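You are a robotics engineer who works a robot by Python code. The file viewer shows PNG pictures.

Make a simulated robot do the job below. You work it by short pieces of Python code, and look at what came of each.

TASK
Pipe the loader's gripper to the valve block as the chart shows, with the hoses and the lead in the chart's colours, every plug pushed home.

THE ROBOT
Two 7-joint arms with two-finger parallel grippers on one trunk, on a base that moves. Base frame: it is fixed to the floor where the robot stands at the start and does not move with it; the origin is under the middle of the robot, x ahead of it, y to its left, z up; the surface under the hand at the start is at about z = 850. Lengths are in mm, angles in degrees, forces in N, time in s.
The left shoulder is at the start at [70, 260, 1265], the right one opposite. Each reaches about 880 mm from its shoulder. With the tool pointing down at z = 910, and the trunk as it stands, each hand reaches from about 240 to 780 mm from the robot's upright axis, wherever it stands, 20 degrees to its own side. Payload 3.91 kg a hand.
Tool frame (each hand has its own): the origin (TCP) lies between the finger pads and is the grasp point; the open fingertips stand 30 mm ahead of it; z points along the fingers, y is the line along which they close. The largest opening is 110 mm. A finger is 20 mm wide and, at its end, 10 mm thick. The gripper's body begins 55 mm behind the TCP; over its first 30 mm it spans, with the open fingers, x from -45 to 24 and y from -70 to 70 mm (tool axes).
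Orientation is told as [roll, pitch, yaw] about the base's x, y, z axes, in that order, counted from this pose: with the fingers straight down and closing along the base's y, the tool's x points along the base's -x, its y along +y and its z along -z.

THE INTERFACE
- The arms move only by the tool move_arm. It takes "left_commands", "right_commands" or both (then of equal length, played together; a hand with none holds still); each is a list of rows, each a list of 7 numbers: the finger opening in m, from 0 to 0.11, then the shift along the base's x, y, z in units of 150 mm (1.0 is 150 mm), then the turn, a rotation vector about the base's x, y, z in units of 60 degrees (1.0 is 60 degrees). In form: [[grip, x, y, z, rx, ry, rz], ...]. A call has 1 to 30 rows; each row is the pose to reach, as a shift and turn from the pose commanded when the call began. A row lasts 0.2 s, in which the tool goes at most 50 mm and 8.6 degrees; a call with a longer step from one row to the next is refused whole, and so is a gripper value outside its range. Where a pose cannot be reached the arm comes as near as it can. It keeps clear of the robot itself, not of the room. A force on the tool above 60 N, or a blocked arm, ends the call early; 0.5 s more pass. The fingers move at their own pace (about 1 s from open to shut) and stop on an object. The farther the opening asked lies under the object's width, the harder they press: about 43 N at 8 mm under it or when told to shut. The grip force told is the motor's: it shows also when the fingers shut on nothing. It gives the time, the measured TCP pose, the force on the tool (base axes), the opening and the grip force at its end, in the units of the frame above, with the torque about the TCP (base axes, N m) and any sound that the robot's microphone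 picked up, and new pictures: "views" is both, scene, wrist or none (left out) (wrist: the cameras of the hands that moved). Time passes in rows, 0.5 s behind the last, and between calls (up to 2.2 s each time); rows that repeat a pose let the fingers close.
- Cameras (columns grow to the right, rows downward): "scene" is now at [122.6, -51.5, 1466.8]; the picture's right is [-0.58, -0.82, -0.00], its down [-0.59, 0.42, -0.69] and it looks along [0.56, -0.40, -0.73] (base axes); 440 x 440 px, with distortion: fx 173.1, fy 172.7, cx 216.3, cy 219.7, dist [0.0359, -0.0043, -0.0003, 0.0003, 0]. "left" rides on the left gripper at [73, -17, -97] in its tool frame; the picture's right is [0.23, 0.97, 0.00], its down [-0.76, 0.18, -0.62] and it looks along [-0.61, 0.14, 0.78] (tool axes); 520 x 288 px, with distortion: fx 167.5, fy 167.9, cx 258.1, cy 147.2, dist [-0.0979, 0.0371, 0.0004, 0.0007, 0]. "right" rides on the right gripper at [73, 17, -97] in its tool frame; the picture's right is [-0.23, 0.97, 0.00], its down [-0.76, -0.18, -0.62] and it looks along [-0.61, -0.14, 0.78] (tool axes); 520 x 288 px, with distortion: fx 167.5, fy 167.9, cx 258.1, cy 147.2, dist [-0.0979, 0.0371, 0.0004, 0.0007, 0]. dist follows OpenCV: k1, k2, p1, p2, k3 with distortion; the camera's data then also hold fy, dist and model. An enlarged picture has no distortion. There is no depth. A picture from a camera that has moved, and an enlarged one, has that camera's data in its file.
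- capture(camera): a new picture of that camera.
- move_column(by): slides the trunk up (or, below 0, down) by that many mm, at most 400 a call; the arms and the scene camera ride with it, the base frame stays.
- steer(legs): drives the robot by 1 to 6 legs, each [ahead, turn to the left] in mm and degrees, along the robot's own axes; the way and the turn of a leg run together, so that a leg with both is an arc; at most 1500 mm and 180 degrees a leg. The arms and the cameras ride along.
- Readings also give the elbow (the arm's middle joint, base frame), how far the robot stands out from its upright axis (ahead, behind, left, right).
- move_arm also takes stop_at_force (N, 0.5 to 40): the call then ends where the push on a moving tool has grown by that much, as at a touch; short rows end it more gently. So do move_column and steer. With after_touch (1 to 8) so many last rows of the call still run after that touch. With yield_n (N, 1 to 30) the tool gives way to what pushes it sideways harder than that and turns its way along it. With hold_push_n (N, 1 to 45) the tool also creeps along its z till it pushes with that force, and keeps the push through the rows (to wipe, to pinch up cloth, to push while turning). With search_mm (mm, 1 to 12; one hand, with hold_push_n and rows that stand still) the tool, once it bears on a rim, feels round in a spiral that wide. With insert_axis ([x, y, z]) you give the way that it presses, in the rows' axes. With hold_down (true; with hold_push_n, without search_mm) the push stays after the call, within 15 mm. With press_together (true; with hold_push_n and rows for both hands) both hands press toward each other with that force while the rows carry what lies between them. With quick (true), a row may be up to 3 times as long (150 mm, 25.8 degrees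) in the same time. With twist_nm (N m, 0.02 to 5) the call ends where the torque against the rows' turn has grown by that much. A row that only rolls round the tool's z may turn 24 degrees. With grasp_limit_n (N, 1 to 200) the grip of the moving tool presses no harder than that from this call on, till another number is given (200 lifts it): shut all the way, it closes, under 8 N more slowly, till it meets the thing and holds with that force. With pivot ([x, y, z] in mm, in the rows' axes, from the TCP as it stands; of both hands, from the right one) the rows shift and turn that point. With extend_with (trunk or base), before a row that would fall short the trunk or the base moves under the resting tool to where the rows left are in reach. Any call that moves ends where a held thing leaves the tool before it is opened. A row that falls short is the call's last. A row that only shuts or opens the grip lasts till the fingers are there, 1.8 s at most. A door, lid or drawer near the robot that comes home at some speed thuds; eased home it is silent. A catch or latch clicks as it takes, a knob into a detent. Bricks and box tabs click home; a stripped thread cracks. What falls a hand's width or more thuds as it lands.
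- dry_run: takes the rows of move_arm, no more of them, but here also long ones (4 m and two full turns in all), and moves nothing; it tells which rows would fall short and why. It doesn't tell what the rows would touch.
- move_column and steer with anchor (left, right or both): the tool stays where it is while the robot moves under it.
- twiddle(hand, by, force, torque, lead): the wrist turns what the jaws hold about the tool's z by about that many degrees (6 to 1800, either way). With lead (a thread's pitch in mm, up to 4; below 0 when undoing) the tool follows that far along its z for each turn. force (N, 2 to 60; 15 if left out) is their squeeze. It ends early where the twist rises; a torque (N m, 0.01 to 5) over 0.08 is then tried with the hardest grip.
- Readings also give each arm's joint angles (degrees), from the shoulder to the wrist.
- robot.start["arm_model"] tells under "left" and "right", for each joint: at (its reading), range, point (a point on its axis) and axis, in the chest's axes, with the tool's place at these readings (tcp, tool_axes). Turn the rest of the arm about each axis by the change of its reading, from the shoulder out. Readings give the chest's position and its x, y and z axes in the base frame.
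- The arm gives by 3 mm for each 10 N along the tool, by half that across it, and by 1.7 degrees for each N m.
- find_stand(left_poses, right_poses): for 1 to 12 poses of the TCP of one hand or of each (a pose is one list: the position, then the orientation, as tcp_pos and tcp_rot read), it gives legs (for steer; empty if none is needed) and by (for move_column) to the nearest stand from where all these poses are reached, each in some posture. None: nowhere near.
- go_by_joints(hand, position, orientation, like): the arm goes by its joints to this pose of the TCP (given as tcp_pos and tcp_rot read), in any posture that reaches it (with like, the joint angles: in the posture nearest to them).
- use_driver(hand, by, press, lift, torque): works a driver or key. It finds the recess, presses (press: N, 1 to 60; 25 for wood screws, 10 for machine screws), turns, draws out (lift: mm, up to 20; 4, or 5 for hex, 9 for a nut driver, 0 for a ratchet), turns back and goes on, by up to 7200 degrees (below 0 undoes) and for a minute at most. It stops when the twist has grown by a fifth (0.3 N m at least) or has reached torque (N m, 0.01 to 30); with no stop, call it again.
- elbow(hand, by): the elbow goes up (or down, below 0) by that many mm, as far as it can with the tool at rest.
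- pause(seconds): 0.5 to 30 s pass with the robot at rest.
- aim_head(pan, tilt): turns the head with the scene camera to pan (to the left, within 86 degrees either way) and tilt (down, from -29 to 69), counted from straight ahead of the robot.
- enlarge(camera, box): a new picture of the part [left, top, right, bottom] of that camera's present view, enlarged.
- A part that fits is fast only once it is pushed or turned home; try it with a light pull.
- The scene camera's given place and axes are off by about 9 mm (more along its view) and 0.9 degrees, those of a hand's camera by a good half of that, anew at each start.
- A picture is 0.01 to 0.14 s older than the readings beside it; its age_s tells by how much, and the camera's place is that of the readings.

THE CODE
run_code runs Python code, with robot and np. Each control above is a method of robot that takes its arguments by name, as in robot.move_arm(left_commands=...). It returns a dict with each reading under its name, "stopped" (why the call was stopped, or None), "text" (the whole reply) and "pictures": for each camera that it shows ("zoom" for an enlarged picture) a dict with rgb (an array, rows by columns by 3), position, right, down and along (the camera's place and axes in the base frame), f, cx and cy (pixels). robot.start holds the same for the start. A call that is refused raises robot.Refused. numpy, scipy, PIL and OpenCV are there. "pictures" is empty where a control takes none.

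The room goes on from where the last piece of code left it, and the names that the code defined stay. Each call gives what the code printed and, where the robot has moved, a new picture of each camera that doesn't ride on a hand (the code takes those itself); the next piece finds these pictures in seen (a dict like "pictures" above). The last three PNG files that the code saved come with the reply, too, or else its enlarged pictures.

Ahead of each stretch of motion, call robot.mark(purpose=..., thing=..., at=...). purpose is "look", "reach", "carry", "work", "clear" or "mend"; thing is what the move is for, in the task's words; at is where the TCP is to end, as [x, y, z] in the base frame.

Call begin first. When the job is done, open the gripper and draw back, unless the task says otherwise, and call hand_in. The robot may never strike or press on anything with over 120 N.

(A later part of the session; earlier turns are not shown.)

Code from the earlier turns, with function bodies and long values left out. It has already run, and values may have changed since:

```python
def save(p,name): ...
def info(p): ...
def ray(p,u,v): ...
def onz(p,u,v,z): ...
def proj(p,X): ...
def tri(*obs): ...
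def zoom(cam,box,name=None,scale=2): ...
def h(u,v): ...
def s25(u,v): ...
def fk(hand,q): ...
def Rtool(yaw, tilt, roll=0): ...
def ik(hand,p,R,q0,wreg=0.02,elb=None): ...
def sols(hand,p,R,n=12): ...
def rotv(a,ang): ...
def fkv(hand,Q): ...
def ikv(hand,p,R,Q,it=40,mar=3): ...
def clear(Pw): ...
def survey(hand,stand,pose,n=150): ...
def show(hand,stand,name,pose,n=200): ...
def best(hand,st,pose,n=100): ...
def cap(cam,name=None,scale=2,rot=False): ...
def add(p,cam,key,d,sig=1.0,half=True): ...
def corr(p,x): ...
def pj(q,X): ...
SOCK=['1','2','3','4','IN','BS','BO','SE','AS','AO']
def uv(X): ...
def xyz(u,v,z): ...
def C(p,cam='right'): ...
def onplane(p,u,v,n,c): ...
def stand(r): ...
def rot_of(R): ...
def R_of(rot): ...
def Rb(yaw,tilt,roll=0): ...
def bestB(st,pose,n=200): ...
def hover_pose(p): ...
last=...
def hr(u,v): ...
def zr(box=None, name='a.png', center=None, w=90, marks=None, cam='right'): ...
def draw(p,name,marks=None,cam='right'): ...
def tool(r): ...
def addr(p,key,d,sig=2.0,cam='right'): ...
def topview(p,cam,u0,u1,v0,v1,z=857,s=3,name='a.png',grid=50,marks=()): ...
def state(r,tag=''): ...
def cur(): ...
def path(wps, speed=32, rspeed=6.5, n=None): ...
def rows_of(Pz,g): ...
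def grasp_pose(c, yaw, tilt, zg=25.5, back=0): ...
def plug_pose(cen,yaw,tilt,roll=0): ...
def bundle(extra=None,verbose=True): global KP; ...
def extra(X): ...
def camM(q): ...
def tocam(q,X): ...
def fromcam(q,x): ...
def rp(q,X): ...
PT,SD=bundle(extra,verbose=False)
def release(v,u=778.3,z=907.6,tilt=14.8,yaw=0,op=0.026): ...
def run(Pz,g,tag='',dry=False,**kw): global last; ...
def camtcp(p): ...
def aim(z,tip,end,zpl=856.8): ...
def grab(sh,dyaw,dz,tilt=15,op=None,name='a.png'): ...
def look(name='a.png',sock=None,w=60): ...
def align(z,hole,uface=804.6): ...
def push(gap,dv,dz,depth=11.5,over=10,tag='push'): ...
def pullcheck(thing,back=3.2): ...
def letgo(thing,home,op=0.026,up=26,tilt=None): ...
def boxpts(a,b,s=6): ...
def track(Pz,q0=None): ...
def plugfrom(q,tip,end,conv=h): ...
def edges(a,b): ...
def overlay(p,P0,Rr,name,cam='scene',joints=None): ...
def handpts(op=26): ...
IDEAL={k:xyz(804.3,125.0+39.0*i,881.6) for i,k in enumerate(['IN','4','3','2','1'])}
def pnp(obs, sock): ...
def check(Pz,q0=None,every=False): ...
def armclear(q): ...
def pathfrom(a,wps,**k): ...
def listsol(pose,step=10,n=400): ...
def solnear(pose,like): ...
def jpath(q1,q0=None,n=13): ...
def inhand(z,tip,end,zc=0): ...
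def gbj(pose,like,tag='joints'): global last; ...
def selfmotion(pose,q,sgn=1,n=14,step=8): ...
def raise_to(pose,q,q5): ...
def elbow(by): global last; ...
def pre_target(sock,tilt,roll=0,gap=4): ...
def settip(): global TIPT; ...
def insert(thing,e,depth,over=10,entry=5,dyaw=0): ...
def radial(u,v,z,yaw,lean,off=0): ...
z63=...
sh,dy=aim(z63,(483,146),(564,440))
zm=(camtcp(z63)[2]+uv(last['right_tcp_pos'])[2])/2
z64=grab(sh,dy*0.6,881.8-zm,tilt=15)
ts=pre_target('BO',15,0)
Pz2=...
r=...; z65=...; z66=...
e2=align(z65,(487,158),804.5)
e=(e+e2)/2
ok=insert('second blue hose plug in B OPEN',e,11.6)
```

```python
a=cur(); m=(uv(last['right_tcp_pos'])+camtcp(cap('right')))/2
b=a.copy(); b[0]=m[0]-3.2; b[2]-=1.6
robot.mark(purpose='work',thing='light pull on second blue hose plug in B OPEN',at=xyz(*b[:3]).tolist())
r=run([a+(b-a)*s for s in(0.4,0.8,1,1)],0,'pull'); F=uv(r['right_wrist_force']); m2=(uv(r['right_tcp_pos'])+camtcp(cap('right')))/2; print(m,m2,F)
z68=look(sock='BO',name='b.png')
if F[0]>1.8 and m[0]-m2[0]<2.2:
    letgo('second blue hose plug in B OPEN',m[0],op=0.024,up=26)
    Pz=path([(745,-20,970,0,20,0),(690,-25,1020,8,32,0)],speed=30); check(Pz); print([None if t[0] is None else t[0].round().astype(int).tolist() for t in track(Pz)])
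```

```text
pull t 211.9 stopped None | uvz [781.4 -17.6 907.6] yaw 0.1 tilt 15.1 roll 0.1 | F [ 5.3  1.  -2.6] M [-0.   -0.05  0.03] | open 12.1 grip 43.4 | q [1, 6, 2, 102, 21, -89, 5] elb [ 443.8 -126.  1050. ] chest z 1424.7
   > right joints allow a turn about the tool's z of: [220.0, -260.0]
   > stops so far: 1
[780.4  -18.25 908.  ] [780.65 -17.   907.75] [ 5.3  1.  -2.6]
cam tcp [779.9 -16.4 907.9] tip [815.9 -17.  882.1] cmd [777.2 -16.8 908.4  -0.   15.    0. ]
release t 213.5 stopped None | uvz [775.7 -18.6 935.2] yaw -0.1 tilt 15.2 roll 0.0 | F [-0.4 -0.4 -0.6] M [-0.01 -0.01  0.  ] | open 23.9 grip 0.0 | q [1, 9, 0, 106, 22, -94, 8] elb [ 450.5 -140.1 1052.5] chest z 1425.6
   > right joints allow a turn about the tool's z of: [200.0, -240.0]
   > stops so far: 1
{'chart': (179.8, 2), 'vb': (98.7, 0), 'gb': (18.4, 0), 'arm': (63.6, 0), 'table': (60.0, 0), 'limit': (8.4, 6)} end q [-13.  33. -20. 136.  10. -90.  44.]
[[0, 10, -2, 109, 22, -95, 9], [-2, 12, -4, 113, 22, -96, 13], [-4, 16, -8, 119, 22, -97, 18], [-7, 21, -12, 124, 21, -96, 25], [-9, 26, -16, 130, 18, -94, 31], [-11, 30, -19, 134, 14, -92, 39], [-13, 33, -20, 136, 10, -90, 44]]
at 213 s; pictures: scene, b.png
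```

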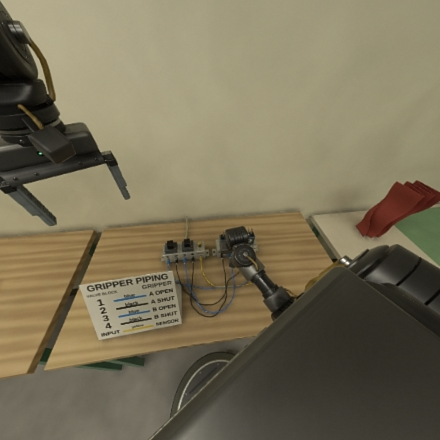

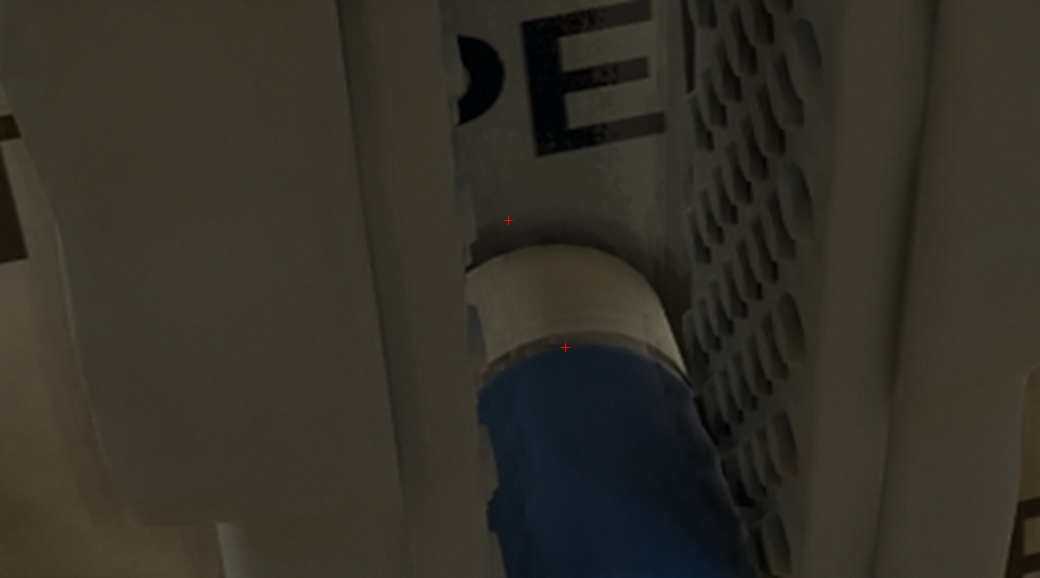

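```python
Pz=path([(750,-50,985,2,20,0),radial(730,-170,1020,15,28,-5),radial(725,-290,1025,25,30,-5)],speed=36); check(Pz); print([None if t[0] is None else t[0].round().astype(int).tolist() for t in track(Pz)][::2])
g=[0.024,0.024,0.03]+list(np.linspace(0.04,0.1,len(Pz)-3))
r=run(Pz,g,dry=True)
if 'every row' in r['text']:
    robot.mark(purpose='clear',thing='piped gripper and valve block',at=xyz(*Pz[-1][:3]).tolist())
    r=run(Pz,g,'clear')
    zf1=zoom('scene',[158,232,212,286],'a.png'); zf2=zoom('scene',[208,226,262,280],'b.png')
    zf3=zoom('scene',[155,225,275,325]); topview(zf3,'scene',500,880,-240,340,z=856,s=1.8,name='c.png');
```

```text
{'chart': (192.0, 0), 'vb': (104.1, 0), 'gb': (18.8, 0), 'arm': (67.5, 0), 'table': (65.3, 0), 'limit': (13.5, 6)} end q [-17.  14.  31. 126.  32. -94. -51.]
[[0, 10, -1, 110, 22, -96, 9], [-5, 12, 2, 122, 22, -99, 5], [-12, 15, 8, 128, 22, -98, -4], [-17, 15, 16, 130, 26, -95, -22], [-17, 13, 26, 129, 31, -94, -43], [-17, 14, 31, 126, 32, -94, -51]]
every row is in reach
clear t 216.1 stopped None | uvz [ 725.7 -290.3 1024.8] yaw 21.4 tilt 17.1 roll -25.1 | F [-0.2  0.3 -0.4] M [ 0.04 -0.02  0.03] | open 100.3 grip 0.1 | q [-16, 13, 32, 126, 32, -94, -54] elb [ 366.  -231.7 1065.5] chest z 1425.6
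   > right joints allow a turn about the tool's z of: [230.0, -130.0]
   > stops so far: 1
at 216 s; pictures: scene, a.png, b.png, c.png
```

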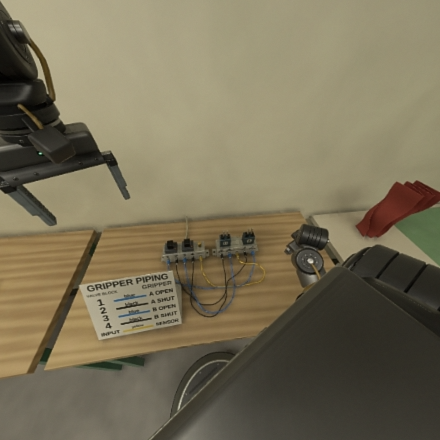

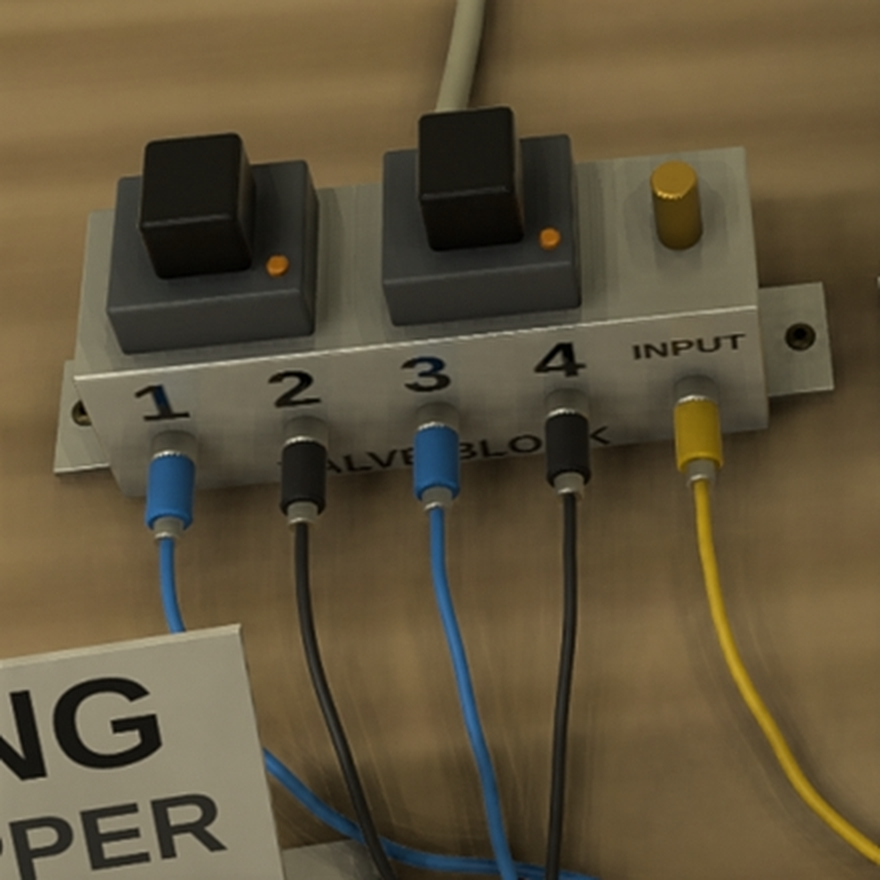

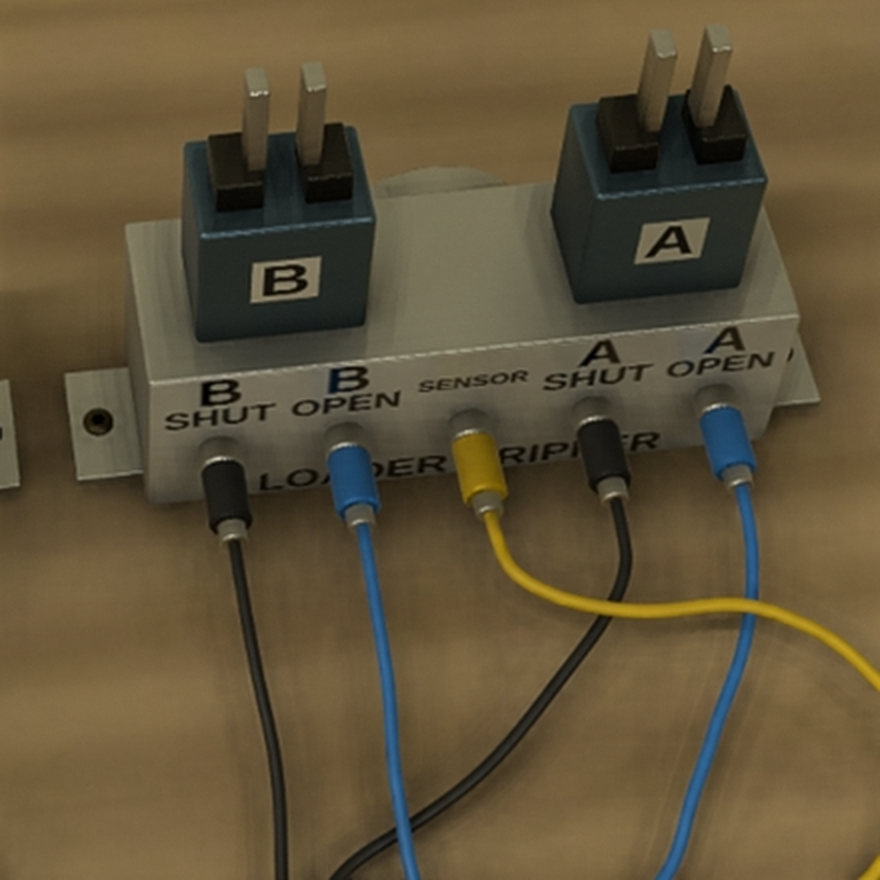

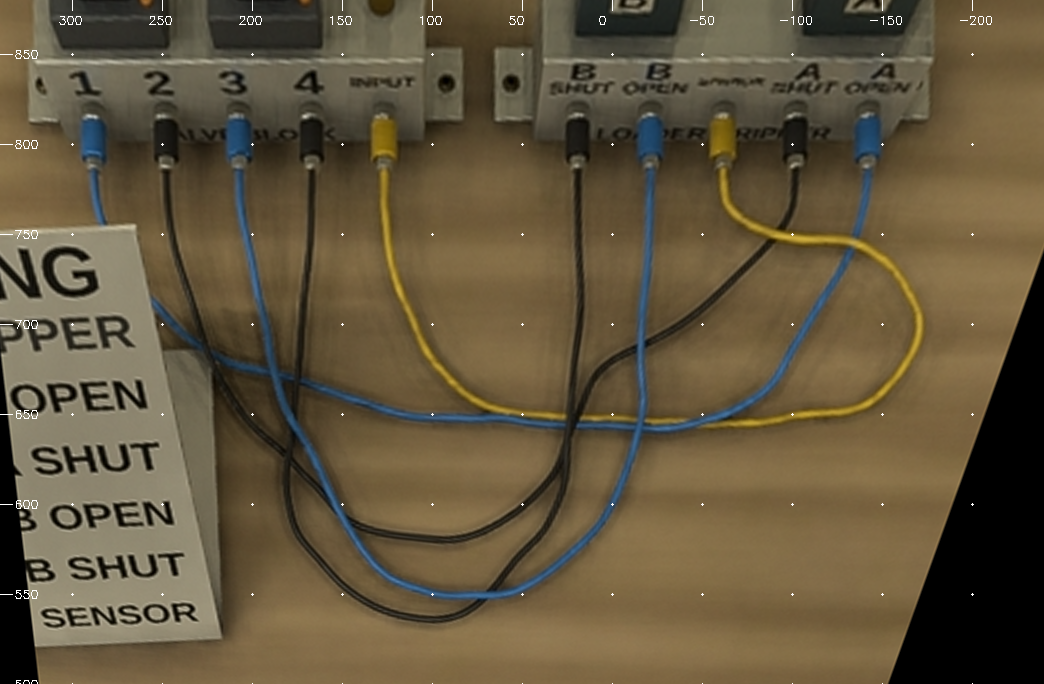

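```python
from PIL import Image
r = robot.capture(camera="scene")
p = r["pictures"]["scene"]
Image.fromarray(np.asarray(p["rgb"]).astype(np.uint8)).resize((880,880), Image.LANCZOS).save("final_scene.png")
r2 = robot.capture(camera="right")
p2 = r2["pictures"]["right"]
Image.fromarray(np.asarray(p2["rgb"]).astype(np.uint8)).resize((1040,576), Image.LANCZOS).save("final_right.png")
print(r["text"][:1500])
```

```text
taken
at 216 s; pictures: final_scene.png, final_right.png
```

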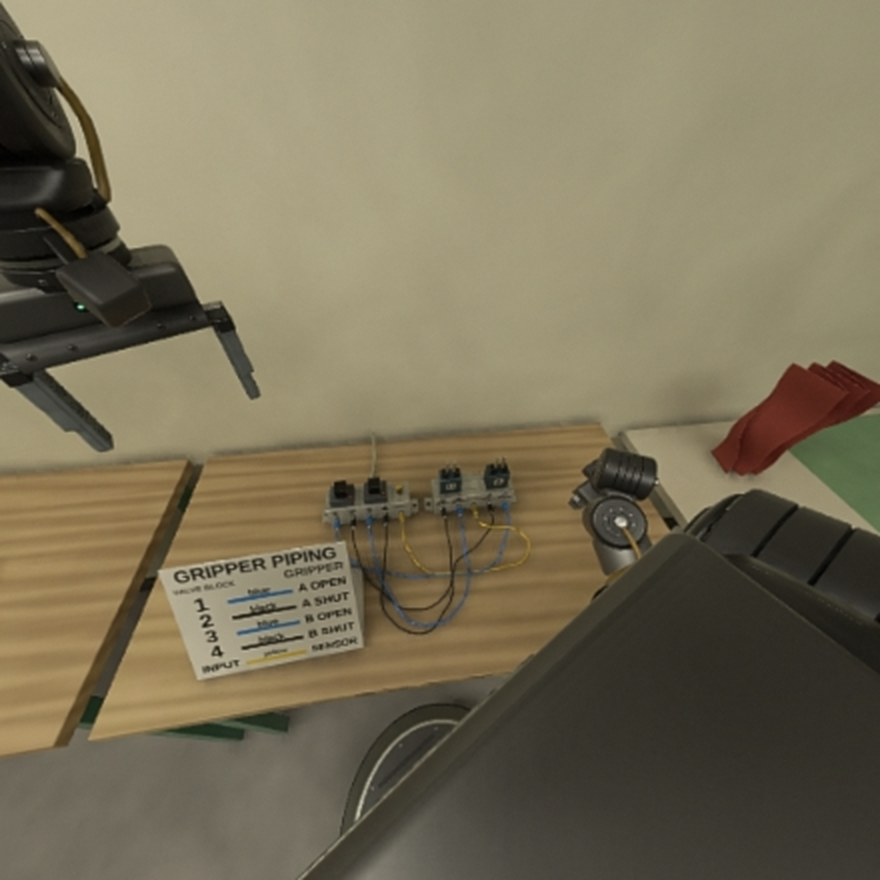

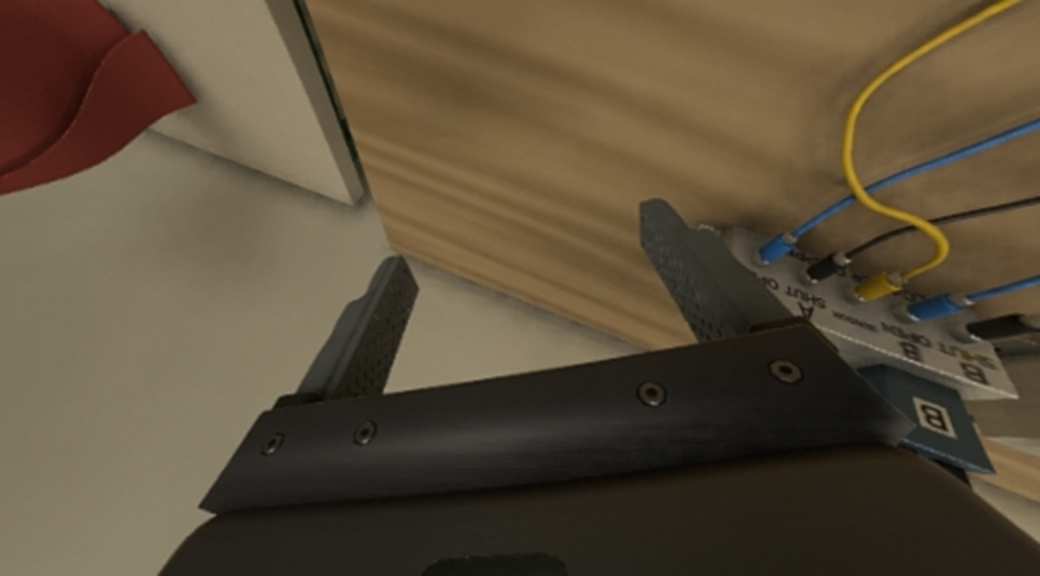

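Request:
hand_in()

```text
Handed in.
```

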